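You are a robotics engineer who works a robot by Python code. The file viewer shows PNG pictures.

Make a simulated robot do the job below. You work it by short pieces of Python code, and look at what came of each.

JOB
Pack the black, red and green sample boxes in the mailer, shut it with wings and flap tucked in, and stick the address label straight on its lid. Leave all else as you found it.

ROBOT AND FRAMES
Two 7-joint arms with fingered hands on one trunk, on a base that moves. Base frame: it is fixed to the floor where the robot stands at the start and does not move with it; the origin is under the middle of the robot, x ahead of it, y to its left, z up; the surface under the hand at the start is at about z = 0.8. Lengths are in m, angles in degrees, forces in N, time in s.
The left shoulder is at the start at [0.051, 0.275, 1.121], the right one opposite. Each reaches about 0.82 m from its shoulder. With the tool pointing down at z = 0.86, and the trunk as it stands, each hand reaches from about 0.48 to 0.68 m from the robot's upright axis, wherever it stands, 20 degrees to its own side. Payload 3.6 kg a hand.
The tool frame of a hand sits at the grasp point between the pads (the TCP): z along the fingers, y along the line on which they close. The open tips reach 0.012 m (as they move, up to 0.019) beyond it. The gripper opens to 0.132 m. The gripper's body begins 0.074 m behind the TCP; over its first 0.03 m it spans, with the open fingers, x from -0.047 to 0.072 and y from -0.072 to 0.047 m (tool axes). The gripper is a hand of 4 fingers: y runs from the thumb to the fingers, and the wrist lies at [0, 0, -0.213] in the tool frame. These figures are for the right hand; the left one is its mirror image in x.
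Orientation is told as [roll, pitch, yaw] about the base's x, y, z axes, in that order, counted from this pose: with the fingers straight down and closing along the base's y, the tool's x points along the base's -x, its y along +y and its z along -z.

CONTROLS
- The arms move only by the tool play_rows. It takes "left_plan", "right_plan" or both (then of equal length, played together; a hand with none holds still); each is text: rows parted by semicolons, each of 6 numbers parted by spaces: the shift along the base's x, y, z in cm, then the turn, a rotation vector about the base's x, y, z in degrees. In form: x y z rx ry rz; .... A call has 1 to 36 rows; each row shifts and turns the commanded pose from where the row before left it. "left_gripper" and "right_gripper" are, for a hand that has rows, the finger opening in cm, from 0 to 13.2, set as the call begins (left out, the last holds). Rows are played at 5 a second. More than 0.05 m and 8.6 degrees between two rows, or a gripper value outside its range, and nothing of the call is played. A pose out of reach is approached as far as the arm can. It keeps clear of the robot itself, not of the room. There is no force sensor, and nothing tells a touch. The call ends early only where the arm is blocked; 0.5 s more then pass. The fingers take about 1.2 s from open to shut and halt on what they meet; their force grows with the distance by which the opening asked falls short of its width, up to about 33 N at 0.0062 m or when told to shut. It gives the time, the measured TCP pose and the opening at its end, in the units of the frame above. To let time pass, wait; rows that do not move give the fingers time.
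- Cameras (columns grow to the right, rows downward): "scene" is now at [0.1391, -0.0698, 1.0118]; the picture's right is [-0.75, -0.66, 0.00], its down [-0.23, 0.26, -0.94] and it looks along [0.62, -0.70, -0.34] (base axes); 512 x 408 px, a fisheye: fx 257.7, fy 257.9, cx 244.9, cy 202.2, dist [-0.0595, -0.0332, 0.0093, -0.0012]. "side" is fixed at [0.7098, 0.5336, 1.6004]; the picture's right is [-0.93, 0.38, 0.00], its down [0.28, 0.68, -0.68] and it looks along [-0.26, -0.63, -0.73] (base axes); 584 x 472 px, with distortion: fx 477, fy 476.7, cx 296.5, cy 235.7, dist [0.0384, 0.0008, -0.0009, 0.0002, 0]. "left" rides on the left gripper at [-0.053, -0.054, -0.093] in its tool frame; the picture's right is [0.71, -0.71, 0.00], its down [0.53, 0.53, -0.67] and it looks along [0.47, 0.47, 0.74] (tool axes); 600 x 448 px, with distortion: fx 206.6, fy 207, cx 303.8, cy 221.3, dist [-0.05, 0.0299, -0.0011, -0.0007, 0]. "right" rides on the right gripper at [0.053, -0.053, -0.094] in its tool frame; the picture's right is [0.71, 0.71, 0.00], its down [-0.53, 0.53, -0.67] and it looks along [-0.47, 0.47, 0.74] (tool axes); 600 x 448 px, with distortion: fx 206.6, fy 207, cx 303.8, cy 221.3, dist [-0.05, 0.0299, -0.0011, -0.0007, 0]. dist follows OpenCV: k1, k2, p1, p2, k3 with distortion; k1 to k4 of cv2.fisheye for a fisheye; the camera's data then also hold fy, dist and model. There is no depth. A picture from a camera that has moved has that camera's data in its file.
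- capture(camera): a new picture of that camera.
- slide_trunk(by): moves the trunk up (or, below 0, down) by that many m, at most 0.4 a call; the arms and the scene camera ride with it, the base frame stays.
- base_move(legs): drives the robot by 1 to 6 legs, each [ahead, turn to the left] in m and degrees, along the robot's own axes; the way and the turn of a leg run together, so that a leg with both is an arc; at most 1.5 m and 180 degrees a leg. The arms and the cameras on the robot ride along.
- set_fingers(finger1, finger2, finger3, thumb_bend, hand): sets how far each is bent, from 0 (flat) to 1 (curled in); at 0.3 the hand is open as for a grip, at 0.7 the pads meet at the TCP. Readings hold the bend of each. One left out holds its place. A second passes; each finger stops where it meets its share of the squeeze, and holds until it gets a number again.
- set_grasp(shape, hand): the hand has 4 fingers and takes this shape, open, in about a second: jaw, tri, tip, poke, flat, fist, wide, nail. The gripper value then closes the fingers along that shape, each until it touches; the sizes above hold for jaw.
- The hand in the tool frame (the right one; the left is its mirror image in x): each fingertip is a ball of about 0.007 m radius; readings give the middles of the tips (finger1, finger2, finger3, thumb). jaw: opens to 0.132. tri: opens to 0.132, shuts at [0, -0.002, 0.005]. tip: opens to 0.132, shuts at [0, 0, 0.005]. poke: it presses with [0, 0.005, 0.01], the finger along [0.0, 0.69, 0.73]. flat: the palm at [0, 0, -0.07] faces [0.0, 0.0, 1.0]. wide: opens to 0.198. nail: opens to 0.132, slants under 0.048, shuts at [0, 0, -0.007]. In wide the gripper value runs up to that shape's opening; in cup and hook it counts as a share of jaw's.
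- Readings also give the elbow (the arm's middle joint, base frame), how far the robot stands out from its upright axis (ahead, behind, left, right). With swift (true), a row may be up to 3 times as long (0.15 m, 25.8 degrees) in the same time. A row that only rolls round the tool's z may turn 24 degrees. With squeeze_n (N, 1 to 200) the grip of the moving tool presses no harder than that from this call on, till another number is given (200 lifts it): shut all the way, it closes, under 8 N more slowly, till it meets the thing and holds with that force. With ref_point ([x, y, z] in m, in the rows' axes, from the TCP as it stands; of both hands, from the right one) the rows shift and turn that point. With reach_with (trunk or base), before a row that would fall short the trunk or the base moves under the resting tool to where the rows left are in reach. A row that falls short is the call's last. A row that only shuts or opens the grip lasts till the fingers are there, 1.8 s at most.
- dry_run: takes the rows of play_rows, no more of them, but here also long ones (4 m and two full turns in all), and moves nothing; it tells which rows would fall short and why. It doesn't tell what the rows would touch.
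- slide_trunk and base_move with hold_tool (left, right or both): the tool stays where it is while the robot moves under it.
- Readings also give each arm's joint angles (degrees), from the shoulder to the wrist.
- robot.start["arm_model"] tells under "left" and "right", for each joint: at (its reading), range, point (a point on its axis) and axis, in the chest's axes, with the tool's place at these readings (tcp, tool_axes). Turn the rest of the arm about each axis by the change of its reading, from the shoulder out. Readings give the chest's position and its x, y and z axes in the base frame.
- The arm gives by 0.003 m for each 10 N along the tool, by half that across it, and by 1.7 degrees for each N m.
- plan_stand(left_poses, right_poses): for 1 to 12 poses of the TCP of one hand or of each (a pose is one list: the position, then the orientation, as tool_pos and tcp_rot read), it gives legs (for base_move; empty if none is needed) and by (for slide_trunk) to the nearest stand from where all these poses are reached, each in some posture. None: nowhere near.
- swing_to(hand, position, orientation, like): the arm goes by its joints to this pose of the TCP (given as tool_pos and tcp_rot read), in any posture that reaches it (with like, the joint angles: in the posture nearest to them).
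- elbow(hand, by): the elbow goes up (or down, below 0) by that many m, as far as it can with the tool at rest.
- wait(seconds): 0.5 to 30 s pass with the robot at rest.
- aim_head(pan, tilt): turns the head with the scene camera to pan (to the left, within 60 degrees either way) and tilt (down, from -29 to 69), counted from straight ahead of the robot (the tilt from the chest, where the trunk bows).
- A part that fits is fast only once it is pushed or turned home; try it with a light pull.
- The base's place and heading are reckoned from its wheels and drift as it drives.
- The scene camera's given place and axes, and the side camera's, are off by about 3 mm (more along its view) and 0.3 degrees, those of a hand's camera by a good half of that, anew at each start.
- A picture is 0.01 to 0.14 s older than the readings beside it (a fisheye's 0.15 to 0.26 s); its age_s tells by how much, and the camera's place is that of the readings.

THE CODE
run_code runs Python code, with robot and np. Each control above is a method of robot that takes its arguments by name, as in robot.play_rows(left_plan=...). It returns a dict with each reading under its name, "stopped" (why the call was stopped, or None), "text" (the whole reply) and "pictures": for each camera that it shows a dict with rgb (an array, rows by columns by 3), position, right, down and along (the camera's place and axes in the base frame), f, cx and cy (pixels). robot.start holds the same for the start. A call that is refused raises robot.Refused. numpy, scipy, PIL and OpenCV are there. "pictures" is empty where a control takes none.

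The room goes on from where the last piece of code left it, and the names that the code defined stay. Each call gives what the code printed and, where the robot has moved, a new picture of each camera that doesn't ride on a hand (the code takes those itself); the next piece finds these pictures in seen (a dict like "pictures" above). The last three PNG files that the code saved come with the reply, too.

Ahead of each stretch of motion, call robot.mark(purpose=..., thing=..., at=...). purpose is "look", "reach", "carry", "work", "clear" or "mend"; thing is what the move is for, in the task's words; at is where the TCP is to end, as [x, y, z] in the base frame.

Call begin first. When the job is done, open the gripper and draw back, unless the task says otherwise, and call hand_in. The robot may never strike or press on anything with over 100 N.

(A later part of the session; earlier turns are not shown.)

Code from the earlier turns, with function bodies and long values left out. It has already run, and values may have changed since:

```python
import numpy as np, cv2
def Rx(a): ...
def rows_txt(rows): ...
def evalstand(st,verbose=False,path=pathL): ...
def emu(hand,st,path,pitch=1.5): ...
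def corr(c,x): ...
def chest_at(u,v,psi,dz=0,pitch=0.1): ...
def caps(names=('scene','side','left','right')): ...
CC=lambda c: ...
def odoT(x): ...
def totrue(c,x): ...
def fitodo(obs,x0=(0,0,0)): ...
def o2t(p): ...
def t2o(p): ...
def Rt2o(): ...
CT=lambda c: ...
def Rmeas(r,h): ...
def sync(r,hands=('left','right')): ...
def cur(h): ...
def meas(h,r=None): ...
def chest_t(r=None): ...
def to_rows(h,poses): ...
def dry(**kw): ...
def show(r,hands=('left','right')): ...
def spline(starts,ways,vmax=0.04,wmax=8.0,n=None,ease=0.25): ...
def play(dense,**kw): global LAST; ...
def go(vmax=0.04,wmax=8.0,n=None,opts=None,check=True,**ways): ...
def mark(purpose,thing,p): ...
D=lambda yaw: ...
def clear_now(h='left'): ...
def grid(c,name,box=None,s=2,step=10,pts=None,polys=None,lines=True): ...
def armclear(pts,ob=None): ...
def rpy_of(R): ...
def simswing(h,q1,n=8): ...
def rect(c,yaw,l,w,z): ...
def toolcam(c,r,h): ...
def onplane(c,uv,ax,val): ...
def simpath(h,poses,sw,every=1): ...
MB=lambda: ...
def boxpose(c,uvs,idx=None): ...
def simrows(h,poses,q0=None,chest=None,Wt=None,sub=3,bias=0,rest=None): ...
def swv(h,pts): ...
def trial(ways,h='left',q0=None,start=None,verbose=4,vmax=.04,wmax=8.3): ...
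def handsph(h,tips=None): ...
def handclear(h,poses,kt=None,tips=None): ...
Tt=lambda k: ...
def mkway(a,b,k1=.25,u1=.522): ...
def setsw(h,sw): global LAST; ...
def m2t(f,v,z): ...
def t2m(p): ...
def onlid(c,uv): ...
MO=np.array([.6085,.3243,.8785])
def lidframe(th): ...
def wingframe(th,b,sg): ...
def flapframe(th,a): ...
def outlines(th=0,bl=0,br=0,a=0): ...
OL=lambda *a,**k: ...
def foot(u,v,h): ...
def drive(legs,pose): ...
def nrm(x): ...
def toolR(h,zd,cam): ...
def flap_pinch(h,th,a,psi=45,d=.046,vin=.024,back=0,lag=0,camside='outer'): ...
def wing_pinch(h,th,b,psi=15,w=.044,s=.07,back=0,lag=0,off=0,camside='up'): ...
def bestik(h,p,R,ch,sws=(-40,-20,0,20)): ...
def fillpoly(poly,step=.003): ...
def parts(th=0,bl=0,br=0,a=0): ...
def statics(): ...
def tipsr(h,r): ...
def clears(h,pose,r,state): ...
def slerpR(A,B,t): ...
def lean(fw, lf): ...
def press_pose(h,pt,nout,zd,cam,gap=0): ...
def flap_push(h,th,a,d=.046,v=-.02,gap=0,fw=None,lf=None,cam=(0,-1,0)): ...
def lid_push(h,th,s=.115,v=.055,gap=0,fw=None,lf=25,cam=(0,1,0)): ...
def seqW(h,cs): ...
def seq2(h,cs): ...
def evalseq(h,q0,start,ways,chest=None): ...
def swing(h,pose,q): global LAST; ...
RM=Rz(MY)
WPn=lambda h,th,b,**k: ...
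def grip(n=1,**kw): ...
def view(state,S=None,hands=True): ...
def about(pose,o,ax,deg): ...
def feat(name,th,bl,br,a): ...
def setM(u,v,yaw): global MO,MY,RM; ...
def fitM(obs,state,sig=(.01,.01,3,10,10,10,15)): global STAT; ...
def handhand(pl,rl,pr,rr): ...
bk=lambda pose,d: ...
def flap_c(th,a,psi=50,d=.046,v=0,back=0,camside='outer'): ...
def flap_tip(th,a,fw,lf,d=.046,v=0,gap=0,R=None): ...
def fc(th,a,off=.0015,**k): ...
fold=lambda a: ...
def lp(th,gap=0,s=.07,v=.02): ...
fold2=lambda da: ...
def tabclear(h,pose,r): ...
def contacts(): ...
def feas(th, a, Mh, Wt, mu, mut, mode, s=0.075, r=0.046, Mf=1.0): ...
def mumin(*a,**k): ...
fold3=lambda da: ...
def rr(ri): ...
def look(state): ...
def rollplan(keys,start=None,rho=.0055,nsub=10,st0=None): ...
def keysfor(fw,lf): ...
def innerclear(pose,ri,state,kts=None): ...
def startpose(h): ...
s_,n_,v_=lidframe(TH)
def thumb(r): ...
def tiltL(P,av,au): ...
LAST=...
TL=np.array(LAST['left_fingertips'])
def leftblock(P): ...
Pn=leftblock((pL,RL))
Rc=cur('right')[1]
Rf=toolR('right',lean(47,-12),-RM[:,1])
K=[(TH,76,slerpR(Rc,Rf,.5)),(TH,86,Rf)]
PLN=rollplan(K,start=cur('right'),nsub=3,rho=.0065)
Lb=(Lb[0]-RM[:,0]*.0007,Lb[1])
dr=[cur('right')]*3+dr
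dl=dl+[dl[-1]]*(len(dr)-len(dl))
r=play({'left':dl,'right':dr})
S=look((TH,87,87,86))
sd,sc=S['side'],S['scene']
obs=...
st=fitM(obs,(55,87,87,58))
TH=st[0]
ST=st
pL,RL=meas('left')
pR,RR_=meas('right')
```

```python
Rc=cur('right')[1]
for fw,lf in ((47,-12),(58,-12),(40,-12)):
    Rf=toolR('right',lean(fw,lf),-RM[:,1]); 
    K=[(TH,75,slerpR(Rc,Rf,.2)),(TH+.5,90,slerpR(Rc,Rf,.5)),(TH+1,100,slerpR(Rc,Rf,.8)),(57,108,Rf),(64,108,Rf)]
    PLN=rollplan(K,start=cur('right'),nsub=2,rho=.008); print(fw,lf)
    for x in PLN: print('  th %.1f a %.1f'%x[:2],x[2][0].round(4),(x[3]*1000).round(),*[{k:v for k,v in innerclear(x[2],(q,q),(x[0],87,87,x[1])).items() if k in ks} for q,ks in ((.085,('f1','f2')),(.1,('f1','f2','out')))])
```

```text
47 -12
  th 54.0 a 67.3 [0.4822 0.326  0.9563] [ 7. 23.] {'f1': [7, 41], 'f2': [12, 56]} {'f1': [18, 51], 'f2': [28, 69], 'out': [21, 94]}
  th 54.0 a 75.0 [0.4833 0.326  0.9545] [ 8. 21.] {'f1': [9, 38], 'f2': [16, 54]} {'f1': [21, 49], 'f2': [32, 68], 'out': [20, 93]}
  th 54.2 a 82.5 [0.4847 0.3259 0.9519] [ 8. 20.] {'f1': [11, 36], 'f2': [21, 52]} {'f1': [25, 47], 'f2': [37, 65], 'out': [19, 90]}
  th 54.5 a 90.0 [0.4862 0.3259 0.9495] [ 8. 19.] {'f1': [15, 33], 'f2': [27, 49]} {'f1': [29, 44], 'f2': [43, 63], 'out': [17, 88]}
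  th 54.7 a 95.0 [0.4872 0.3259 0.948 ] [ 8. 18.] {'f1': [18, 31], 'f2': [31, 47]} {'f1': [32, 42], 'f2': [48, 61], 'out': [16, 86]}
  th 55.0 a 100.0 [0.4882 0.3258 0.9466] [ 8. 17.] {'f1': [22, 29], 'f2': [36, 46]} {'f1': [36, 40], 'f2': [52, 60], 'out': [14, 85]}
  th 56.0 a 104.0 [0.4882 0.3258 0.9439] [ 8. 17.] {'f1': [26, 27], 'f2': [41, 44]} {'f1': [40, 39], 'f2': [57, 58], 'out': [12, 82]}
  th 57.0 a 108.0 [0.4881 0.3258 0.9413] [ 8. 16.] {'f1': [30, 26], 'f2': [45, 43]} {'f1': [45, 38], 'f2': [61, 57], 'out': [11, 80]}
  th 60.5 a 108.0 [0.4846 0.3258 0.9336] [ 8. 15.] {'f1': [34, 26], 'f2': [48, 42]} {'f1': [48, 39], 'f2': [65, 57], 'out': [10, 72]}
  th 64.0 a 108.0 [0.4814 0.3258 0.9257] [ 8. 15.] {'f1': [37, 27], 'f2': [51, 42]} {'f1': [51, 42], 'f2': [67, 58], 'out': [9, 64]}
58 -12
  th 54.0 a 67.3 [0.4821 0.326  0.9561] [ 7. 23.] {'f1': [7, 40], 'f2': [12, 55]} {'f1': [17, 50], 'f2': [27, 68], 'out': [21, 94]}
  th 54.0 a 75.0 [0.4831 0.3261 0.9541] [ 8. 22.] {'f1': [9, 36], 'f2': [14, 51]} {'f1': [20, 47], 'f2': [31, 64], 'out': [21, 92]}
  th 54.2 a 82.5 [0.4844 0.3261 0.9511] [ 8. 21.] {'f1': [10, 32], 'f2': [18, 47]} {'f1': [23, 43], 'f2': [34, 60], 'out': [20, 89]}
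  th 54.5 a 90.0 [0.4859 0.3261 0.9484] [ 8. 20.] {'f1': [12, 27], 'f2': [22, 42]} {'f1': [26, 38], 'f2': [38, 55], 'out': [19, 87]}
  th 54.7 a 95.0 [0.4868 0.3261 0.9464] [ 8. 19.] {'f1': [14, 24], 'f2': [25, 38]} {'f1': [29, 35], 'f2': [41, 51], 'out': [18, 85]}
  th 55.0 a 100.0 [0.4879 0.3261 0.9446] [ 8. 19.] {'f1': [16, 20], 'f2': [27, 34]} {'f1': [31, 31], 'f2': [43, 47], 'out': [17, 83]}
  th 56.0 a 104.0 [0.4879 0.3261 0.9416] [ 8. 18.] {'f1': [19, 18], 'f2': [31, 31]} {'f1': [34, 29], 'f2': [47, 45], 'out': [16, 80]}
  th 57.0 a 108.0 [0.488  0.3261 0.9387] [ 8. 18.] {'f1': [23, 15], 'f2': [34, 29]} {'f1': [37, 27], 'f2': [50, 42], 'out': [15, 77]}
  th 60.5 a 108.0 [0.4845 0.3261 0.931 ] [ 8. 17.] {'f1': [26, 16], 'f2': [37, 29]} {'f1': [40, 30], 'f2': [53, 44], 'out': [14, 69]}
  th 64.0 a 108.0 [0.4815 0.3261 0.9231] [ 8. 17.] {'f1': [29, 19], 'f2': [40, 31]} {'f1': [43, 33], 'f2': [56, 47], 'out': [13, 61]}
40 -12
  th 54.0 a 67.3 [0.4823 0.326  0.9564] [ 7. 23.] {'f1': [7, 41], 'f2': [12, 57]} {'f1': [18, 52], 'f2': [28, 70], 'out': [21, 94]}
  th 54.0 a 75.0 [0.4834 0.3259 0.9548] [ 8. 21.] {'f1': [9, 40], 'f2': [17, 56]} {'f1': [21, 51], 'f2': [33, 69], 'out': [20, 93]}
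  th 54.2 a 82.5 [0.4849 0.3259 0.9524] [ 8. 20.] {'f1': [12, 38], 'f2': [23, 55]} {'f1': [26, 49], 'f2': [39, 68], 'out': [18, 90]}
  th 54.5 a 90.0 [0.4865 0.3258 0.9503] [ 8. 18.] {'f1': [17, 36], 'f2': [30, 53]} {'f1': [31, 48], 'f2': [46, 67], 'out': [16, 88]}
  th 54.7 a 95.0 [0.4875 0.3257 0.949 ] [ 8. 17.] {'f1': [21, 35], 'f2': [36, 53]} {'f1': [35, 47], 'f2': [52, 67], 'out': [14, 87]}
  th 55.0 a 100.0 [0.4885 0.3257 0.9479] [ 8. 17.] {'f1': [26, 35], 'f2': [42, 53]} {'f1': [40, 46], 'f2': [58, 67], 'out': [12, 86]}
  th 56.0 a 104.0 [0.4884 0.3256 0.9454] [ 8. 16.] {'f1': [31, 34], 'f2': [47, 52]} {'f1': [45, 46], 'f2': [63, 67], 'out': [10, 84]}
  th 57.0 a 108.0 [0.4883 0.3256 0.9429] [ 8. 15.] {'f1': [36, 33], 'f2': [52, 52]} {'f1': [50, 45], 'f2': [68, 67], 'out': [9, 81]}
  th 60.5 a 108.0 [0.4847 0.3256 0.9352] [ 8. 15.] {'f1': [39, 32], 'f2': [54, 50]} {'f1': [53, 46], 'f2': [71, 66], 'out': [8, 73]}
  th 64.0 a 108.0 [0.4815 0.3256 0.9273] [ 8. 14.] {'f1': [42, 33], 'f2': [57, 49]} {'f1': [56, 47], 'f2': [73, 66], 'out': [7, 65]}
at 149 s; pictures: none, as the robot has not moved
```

```python
mark('work','flap',cur('right')[0])
LAST=r=robot.set_fingers(finger1=0.15,finger2=0.17,hand='right'); print(r['right_bend'],np.array(r['right_fingertips']))
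Rf=toolR('right',lean(60,-12),-RM[:,1])
K=[(TH,70,slerpR(Rc,Rf,.15)),(TH,82,slerpR(Rc,Rf,.4))]
PLN=rollplan(K,start=cur('right'),nsub=2,rho=.0065)
pL,RL=cur('left'); ct=pL+RL@np.array(LAST['left_fingertips'])[3]
Lb=about((pL,RL),ct,-RM[:,0],3.5); Lb=(Lb[0]-RM[:,0]*.001,Lb[1]); print([(t2m(Lb[0]+Lb[1]@t)*1000).round(1) for t in np.array(LAST['left_fingertips'])],[(t2m(pL+RL@t)*1000).round(1) for t in np.array(LAST['left_fingertips'])])
trial([Lb],h='left',verbose=0)
dl=spline({'left':cur('left')},{'left':[Lb]},.01,3,n=3)['left']
dr=spline({'right':cur('right')},{'right':[x[2] for x in PLN]},.002,5,n=6)['right']
dr=[cur('right')]*2+dr; dl=dl+[dl[-1]]*(len(dr)-len(dl))
print(dry(left=dl,right=dr),len(dr),cur('right')[0],dr[-1][0])
r=play({'left':dl,'right':dr}); show(r); print(np.array(r['right_fingertips']),np.array(r['left_fingertips']))
S=look((TH,87,87,82))
```

```text
[0.15, 0.24, 0.7, 0.68] [[ 0.0882 -0.0001 -0.0028]
 [ 0.0001  0.0797  0.0006]
 [-0.0075 -0.0001  0.0046]
 [ 0.0001 -0.0024  0.0007]]
[array([40.1, 21.2, 40.9]), array([39.4, 11.8, 48.8]), array([27.3, 11.3, 43.8]), array([-4.7, 52.2, -8. ])] [array([39.1, 18.2, 38.9]), array([38.4,  8.4, 46.2]), array([26.3,  8.2, 41.2]), array([-5.7, 52.2, -8. ])]
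rows 2 min clear 0.380 at 0, max err 0.000, joint margin 31 end [  55.   14.  -59.   33.  111.  -70. -118.] -22
every row is in reach 8 [0.4813 0.326  0.9583] [0.4852 0.3261 0.9502]
t 152.5 stopped None base [0.2103, 0.2754, -25.1] chest [0.2084, 0.2751, 1.3523]
left uvz [0.595  0.3432 0.9257] err [ 0.8 -0.1  1. ] z-axis [-0.31 -0.65 -0.69] y-axis [-0.54 -0.48  0.69] gap 0.0605 bend [0.69, 0.68, 0.69, 0.36] 
   q [55.3, 14.3, -59.4, 34.6, 110.2, -69.4, -116.6] elbow [0.4268 0.605  1.1902]
right uvz [0.4832 0.3273 0.9516] err [-2.   1.2  1.4] z-axis [ 0.78  0.12 -0.61] y-axis [-0.5  0.7 -0.5] gap 0.073 bend [0.15, 0.17, 0.71, 0.68] 
   q [0.8, -1.7, -51.8, 102.1, -33.7, -62.1, -87.2] elbow [0.1207 0.0906 1.041 ]
[[ 0.0882 -0.0001 -0.0028]
 [-0.0003  0.0865 -0.0022]
 [-0.0075 -0.0001  0.0046]
 [ 0.0001 -0.0024  0.0007]] [[-0.0078 -0.0001  0.0052]
 [-0.0002  0.0095  0.0057]
 [ 0.0086 -0.0002  0.0058]
 [-0.0007 -0.0753  0.002 ]]
at 153 s; pictures: scene, side, c.png, b.png, a.png
```

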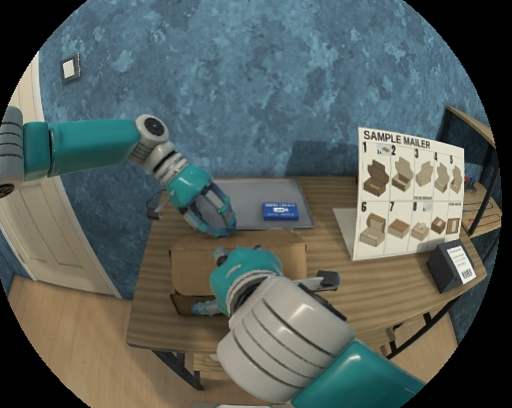

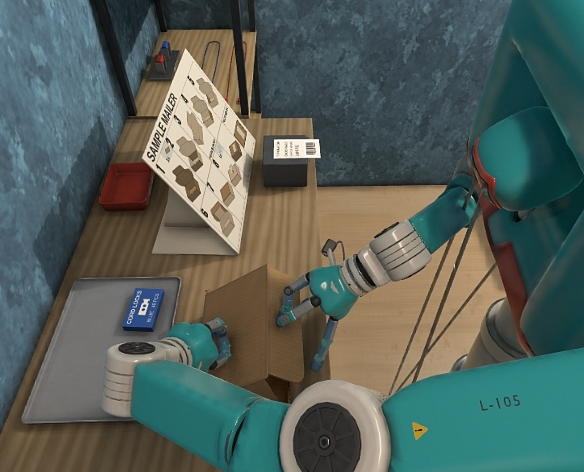

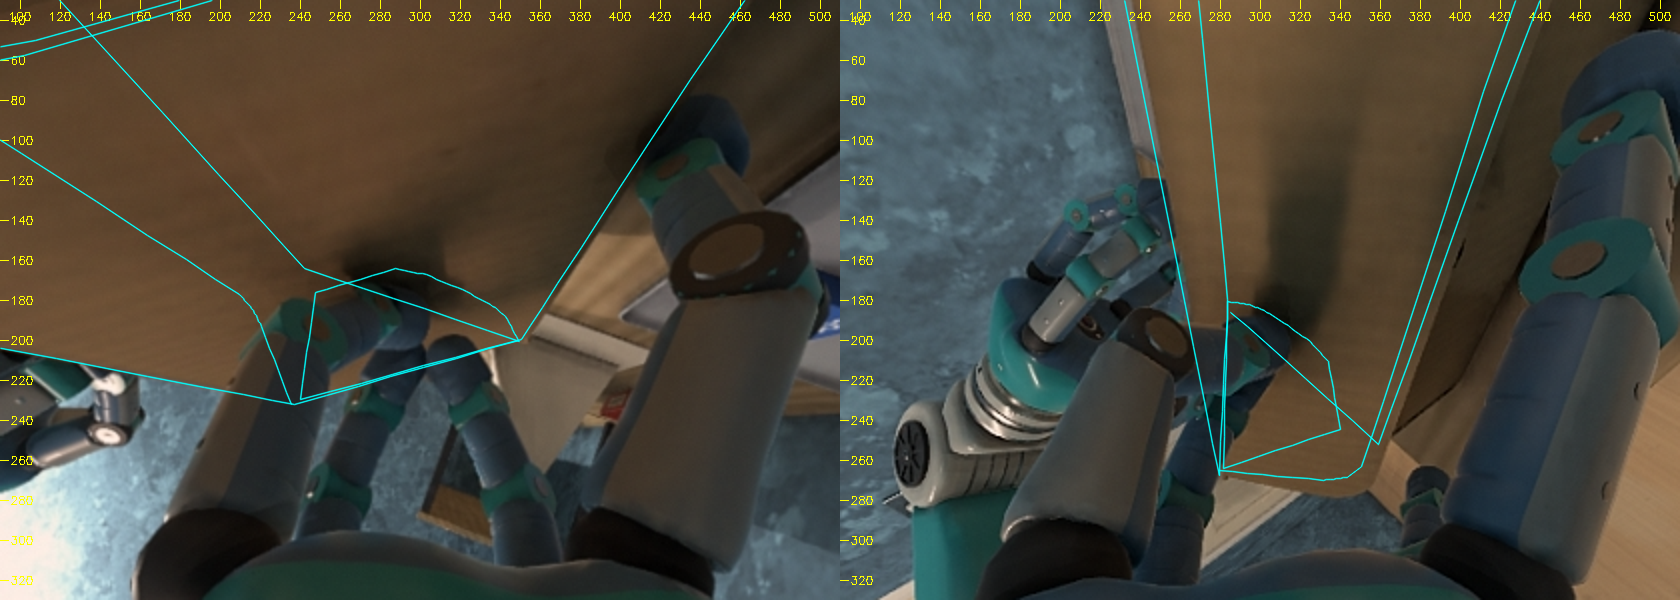

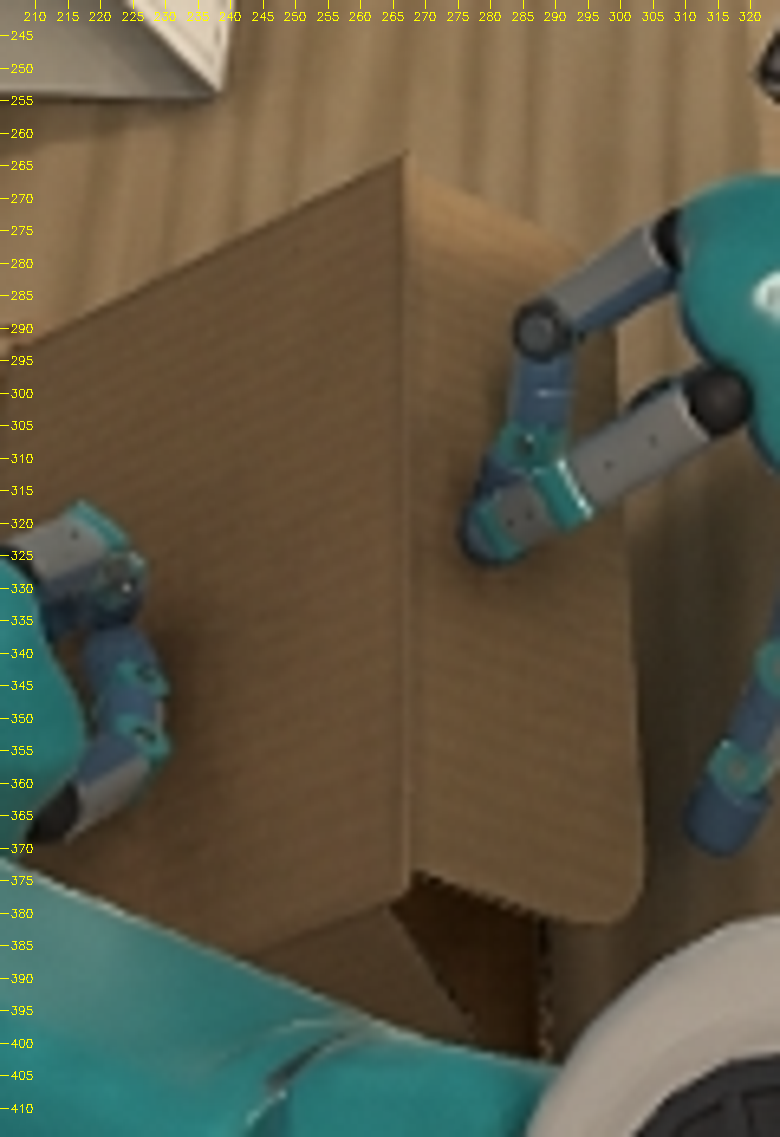

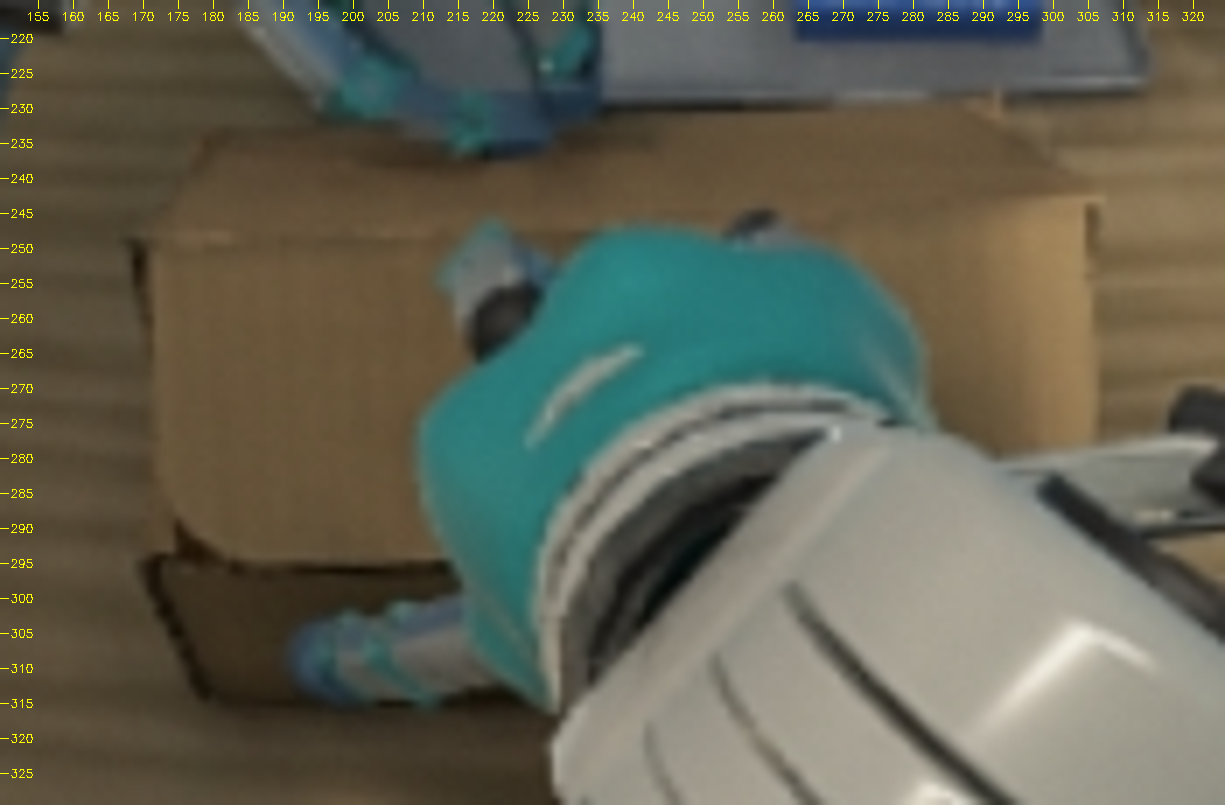

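```python
sd,sc=S['side'],S['scene']
obs=[(sd,'cornerR',(267.3,262.8)),(sd,'cornerL',(266.8,377.5)),(sd,'crease',(267.3,300)),(sd,'crease',(267.2,345)),(sd,'flapedge',(299.5,295)),(sd,'flapedge',(303.5,365)),
(sd,'FLt-FRt',(289.7,392)),
(sc,'cornerL',(168,248.3)),(sc,'cornerR',(306.7,242.7)),(sc,'flapedge',(190,295)),(sc,'flapedge',(212,295)),(sc,'FLt',(170,294.8)),(sc,'FLb',(178.7,314)),(sc,'BRt',(292.7,228))]
st=fitM(obs,(55,87,87,72)); TH=st[0]; ST=st; contacts()
def tipsM(h): p,R=meas(h); print(h,[(t2m(p+R@t)*1000).round(1).tolist() for t in np.array(LAST[h+'_fingertips'])])
tipsM('left')
def look(state,ol=False):
    S=view(state)
    grid(CT(S['side']),'b.png',(195,245,320,420),6.5,step=5,lines=False,polys=OL(*state) if ol else None)
    grid(CT(S['scene']),'a.png',(150,215,325,330),7,step=5,lines=False,polys=OL(*state) if ol else None)
    return S
_=look(ST,True)
```

```text
pose [0.6285 0.3244 0.2832] th,bl,br,a [55.4 87.  87.  71.2] res [ 0.2  1.2 -0.1 -0.4 -0.  -0.3  0.4 -0.1  0.4 -0.1  1.   0.5  0.2 -0.6 -0.8 -0.2  0.3  0.3  1.1 -0.4 -0.1]
left tips (v,s,n) [[20.3, 57.6, -11.2], [10.9, 61.6, -18.0], [10.2, 48.8, -20.8], [54.1, -8.7, 1.7]]
right tips (v,d,n) [[-58.3, 86.5, 10.0], [64.7, 88.4, -4.3], [9.4, 21.2, -9.1], [2.0, 25.6, -11.0]]
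left [[41.1, 20.3, 41.9], [40.5, 10.9, 49.8], [28.4, 10.2, 44.8], [-6.2, 54.1, -6.4]]
at 153 s; pictures: c.png, b.png, a.png
```

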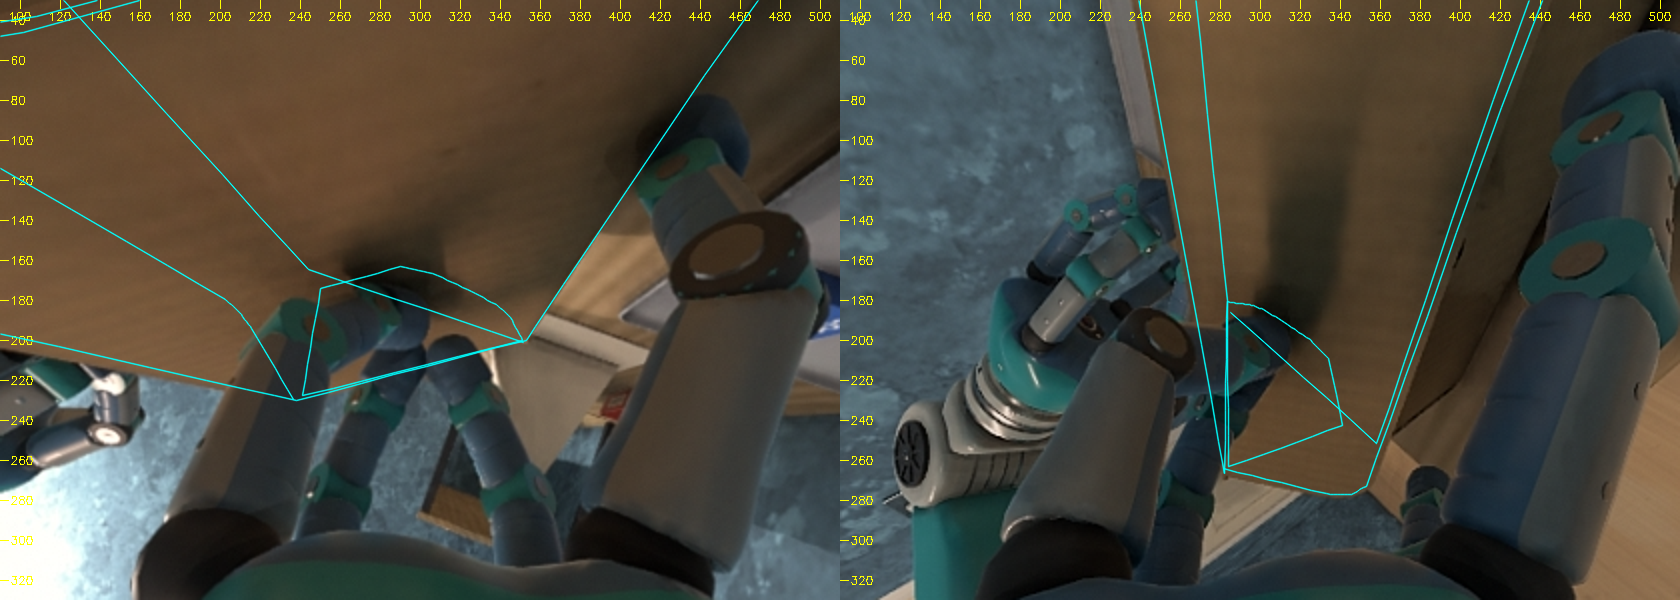

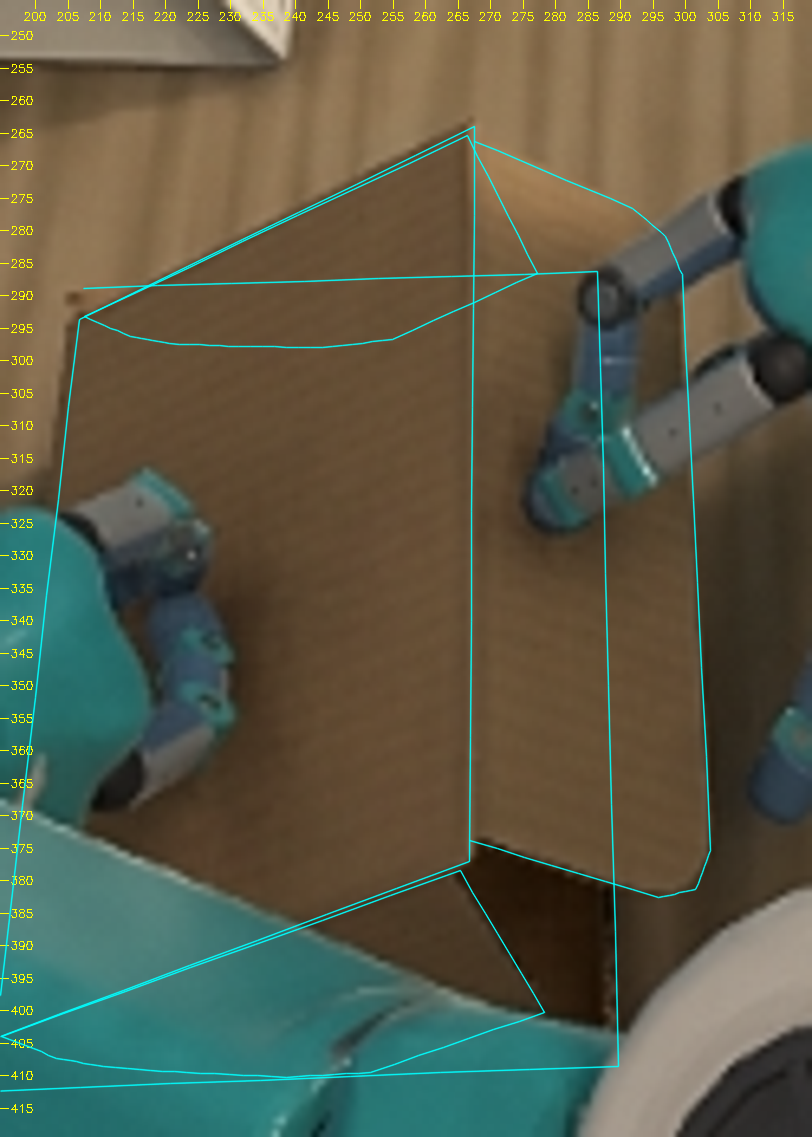

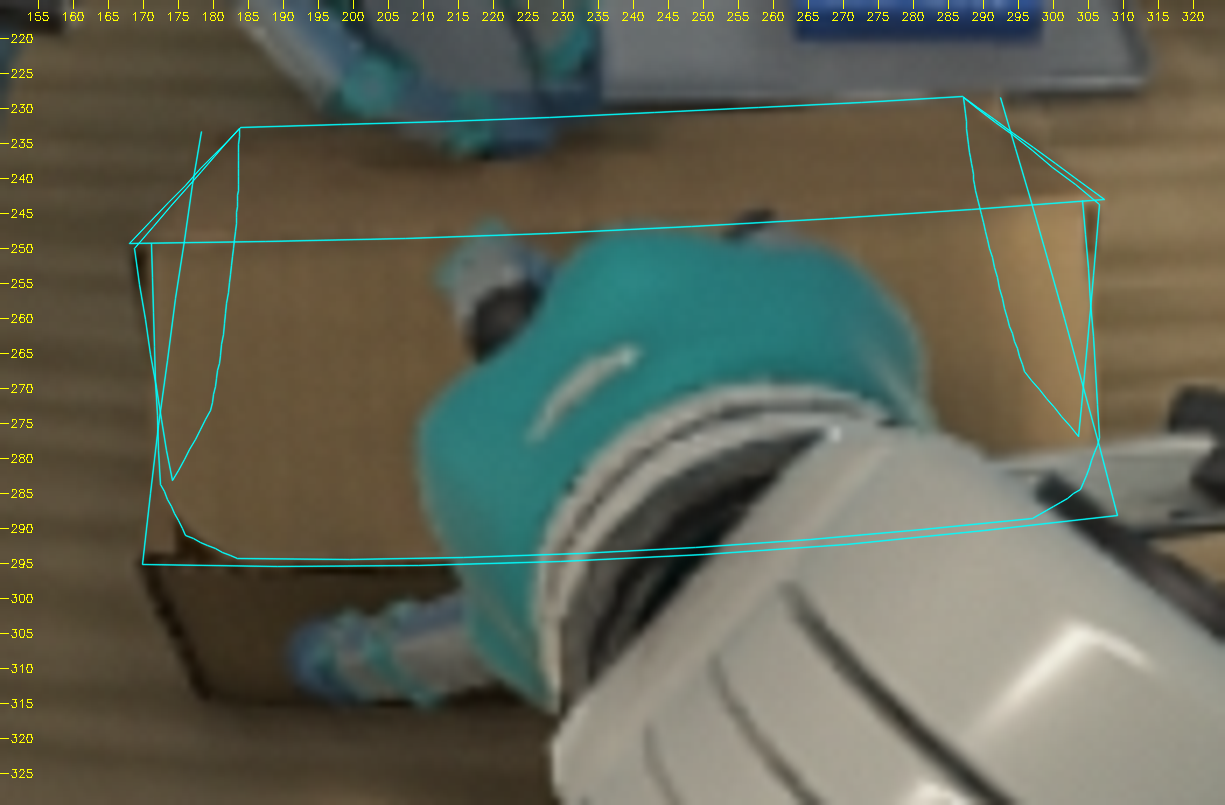

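```python
Lb=(cur('left')[0]-RM[:,0]*.002+np.array([0,0,-.001]),cur('left')[1])
mark('work','flap',cur('right')[0])
r=play({'left':spline({'left':cur('left')},{'left':[Lb]},.01,3,n=2)['left']},squeeze_n=30); print(np.array(r['left_fingertips']),r['left_bend'])
Rc=cur('right')[1]
K=[(TH-.7,82,Rc),(TH-1.2,92,Rc)]
PLN=rollplan(K,start=cur('right'),nsub=2,rho=.0055)
for x in PLN: print('  th %.1f a %.1f'%x[:2],x[2][0].round(4),(x[3]*1000).round(),innerclear(x[2],(.088,.087),(x[0],87,87,x[1])))
print(cur('right')[0])
r=go(right=[x[2] for x in PLN],vmax=.002,n=6); show(r); print(np.array(r['right_fingertips']),np.array(r['left_fingertips']))
S=look((TH,87,87,92))
```

```text
[[-0.0078 -0.0001  0.0052]
 [-0.0002  0.0095  0.0057]
 [ 0.0086 -0.0002  0.0058]
 [-0.0003 -0.0707  0.0048]] [0.69, 0.68, 0.69, 0.35]
  th 55.1 a 76.6 [0.487  0.3261 0.9489] [ 6. 22.] {'f1': [9, 31], 'f2': [13, 44], 'out': [18, 87], 'body': [74, 118]}
  th 54.7 a 82.0 [0.4889 0.3261 0.9479] [ 6. 21.] {'f1': [11, 29], 'f2': [15, 42], 'out': [17, 86], 'body': [76, 116]}
  th 54.5 a 87.0 [0.4904 0.3261 0.9472] [ 7. 20.] {'f1': [12, 27], 'f2': [18, 41], 'out': [16, 86], 'body': [77, 114]}
  th 54.2 a 92.0 [0.492  0.3261 0.9467] [ 7. 19.] {'f1': [14, 26], 'f2': [22, 39], 'out': [15, 85], 'body': [77, 113]}
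[0.4852 0.3261 0.9502]
t 155.1 stopped None base [0.2103, 0.2754, -25.1] chest [0.2087, 0.2751, 1.3523]
left uvz [0.5944 0.3442 0.9233] err [ 2.3  0.9 -0.4] z-axis [-0.3  -0.65 -0.7 ] y-axis [-0.54 -0.48  0.69] gap 0.0615 bend [0.69, 0.68, 0.69, 0.38] 
   q [55.0, 14.7, -59.3, 35.2, 110.0, -69.0, -116.7] elbow [0.4206 0.6089 1.193 ]
right uvz [0.4904 0.3256 0.9489] err [-1.6 -0.5  2.2] z-axis [ 0.78  0.12 -0.61] y-axis [-0.5   0.71 -0.5 ] gap 0.073 bend [0.15, 0.17, 0.71, 0.71] 
   q [1.7, -1.9, -51.0, 100.6, -33.3, -61.6, -86.8] elbow [0.1246 0.0958 1.0438]
[[ 0.0882 -0.0001 -0.0028]
 [-0.0003  0.0865 -0.0022]
 [-0.0073  0.      0.0032]
 [-0.0002 -0.0006  0.0009]] [[-0.0078 -0.0001  0.0052]
 [-0.0002  0.0095  0.0057]
 [ 0.0086 -0.0002  0.0058]
 [-0.0007 -0.0767 -0.0002]]
at 155 s; pictures: scene, side, c.png, b.png, a.png
```

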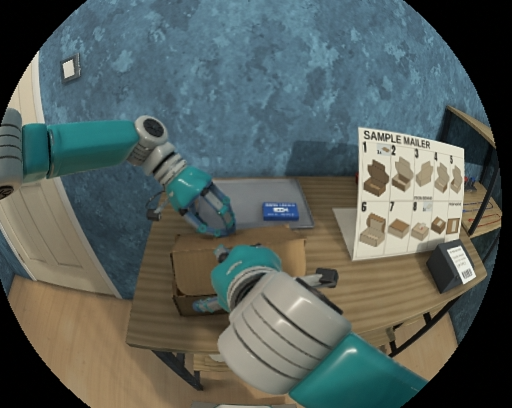

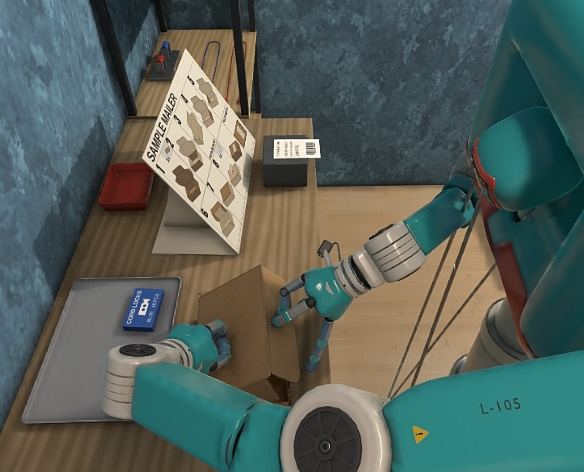

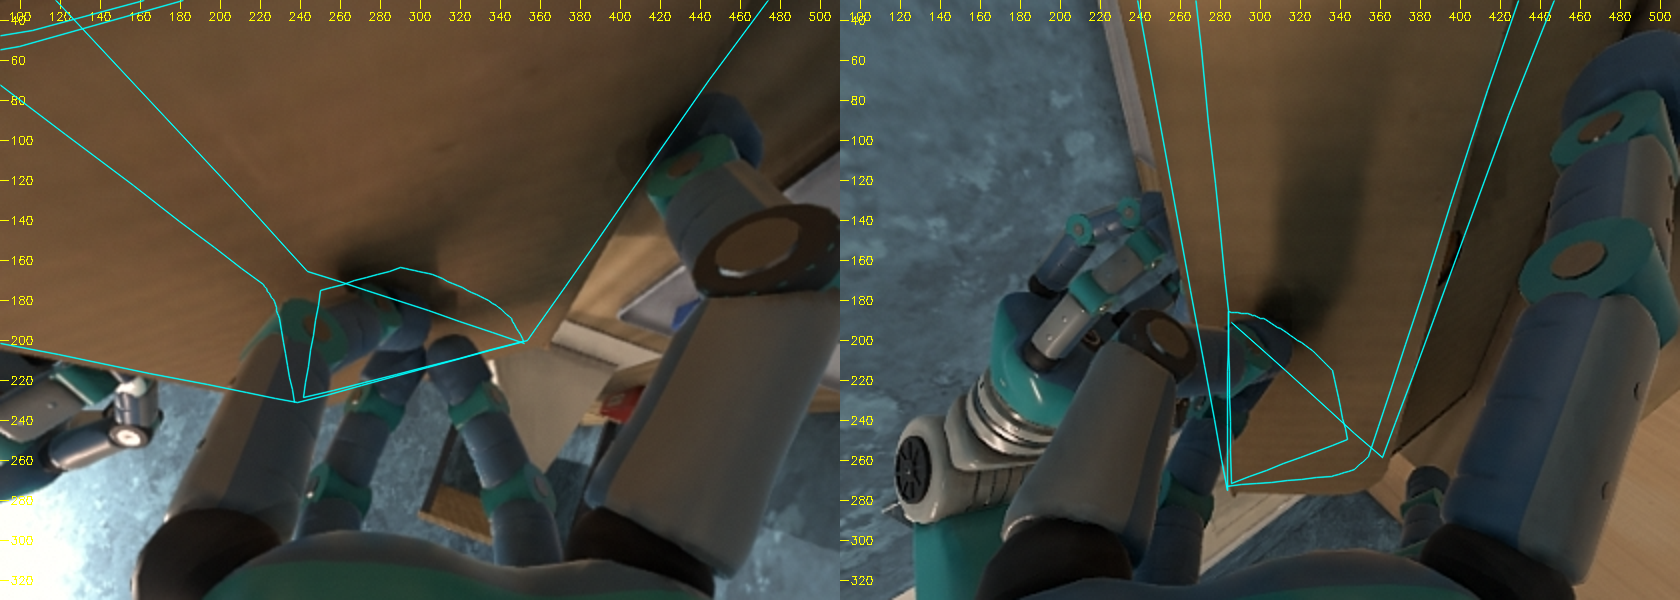

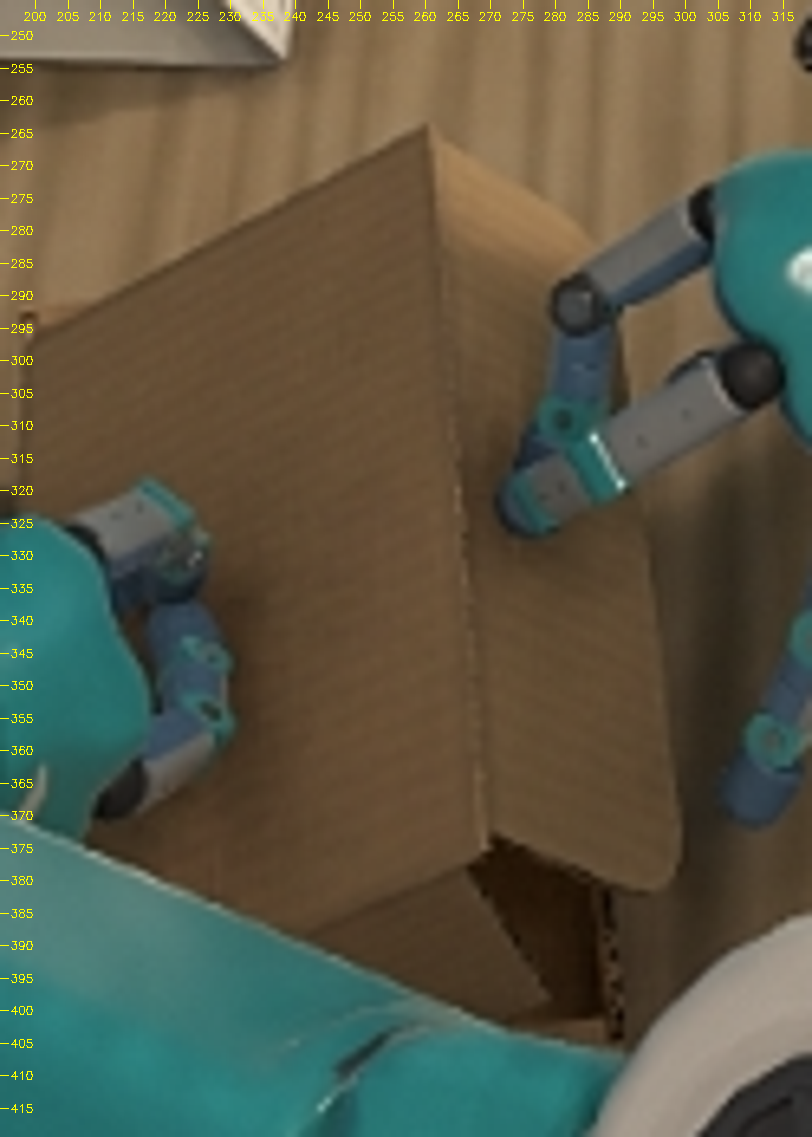

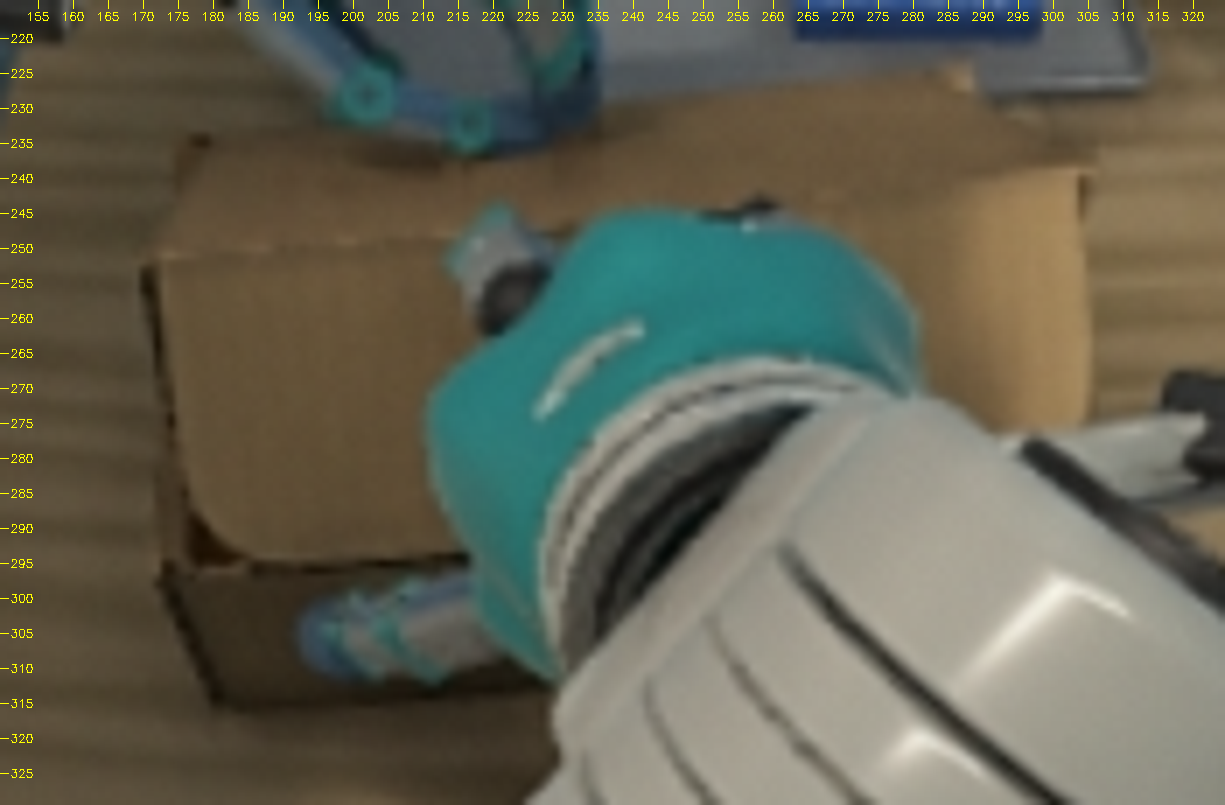

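```python
sd,sc=S['side'],S['scene']
obs=[(sd,'cornerR',(260.7,263.5)),(sd,'cornerL',(269.3,376)),(sd,'crease',(263.7,300)),(sd,'crease',(267,345)),(sd,'flapedge',(291,300)),(sd,'flapedge',(298.7,365)),
(sd,'FLt',(290.5,406)),(sd,'BRt',(197.5,292.7)),
(sc,'cornerL',(169.5,251.5)),(sc,'cornerR',(305.8,238)),(sc,'flapedge',(192,294.5)),(sc,'flapedge',(212,294)),(sc,'FLt',(172,295.8)),(sc,'FLb',(180.3,315)),(sc,'BRt',(288.5,223.5))]
setM(MO[0]+.004,MO[1],4); st=fitM(obs,(55,87,87,80)); TH=st[0]; ST=st; contacts(); tipsM('left')
_=look(ST,True)
def fing(k,r_):
    z=np.interp(r_,[.008,.024,.054,.0657,.073,.079,.088,.105],[.005,.0052,.008,.0064,.005,.0028,-.0028,-.019]); return np.array([r_,0,z]) if k==1 else np.array([0,r_,z])
p,R=meas('right'); o,v,d,n=flapframe(ST[0],ST[3])
for k in (1,2):
    print(k,[(r_,(((p+R@fing(k,r_)-o)@np.c_[v,d,n])*1000).round().tolist()) for r_ in (.08,.07,.06,.05,.04,.03,.02)])
```

```text
pose [0.6347 0.3309 4.3225] th,bl,br,a [56.7 87.  87.  78.5] res [-0.   1.  -0.7  0.5 -0.5 -0.6  0.   0.1  0.2 -0.2  0.9 -0.6 -0.   0.4  0.4  0.5  0.2 -0.7  0.1  0.3  0.8  0.9 -0.7 -0.1]
left tips (v,s,n) [[18.0, 60.7, -7.4], [8.6, 65.1, -13.9], [7.2, 52.3, -16.4], [50.6, -8.2, 4.1]]
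right tips (v,d,n) [[-53.5, 88.3, -4.4], [69.8, 81.4, -12.1], [10.7, 17.7, -11.2], [5.4, 22.8, -12.5]]
left [[46.7, 18.0, 39.5], [46.8, 8.6, 47.3], [34.7, 7.2, 42.4], [-4.6, 50.6, -8.0]]
1 [(0.08, [-48.0, 82.0, -1.0]), (0.07, [-41.0, 74.0, 1.0]), (0.06, [-34.0, 66.0, 2.0]), (0.05, [-27.0, 59.0, 1.0]), (0.04, [-21.0, 52.0, -1.0]), (0.03, [-14.0, 45.0, -4.0]), (0.02, [-7.0, 37.0, -6.0])]
2 [(0.08, [65.0, 77.0, -8.0]), (0.07, [58.0, 70.0, -5.0]), (0.06, [51.0, 63.0, -4.0]), (0.05, [43.0, 56.0, -4.0]), (0.04, [36.0, 49.0, -5.0]), (0.03, [28.0, 43.0, -6.0]), (0.02, [21.0, 36.0, -7.0])]
at 155 s; pictures: c.png, b.png, a.png
```

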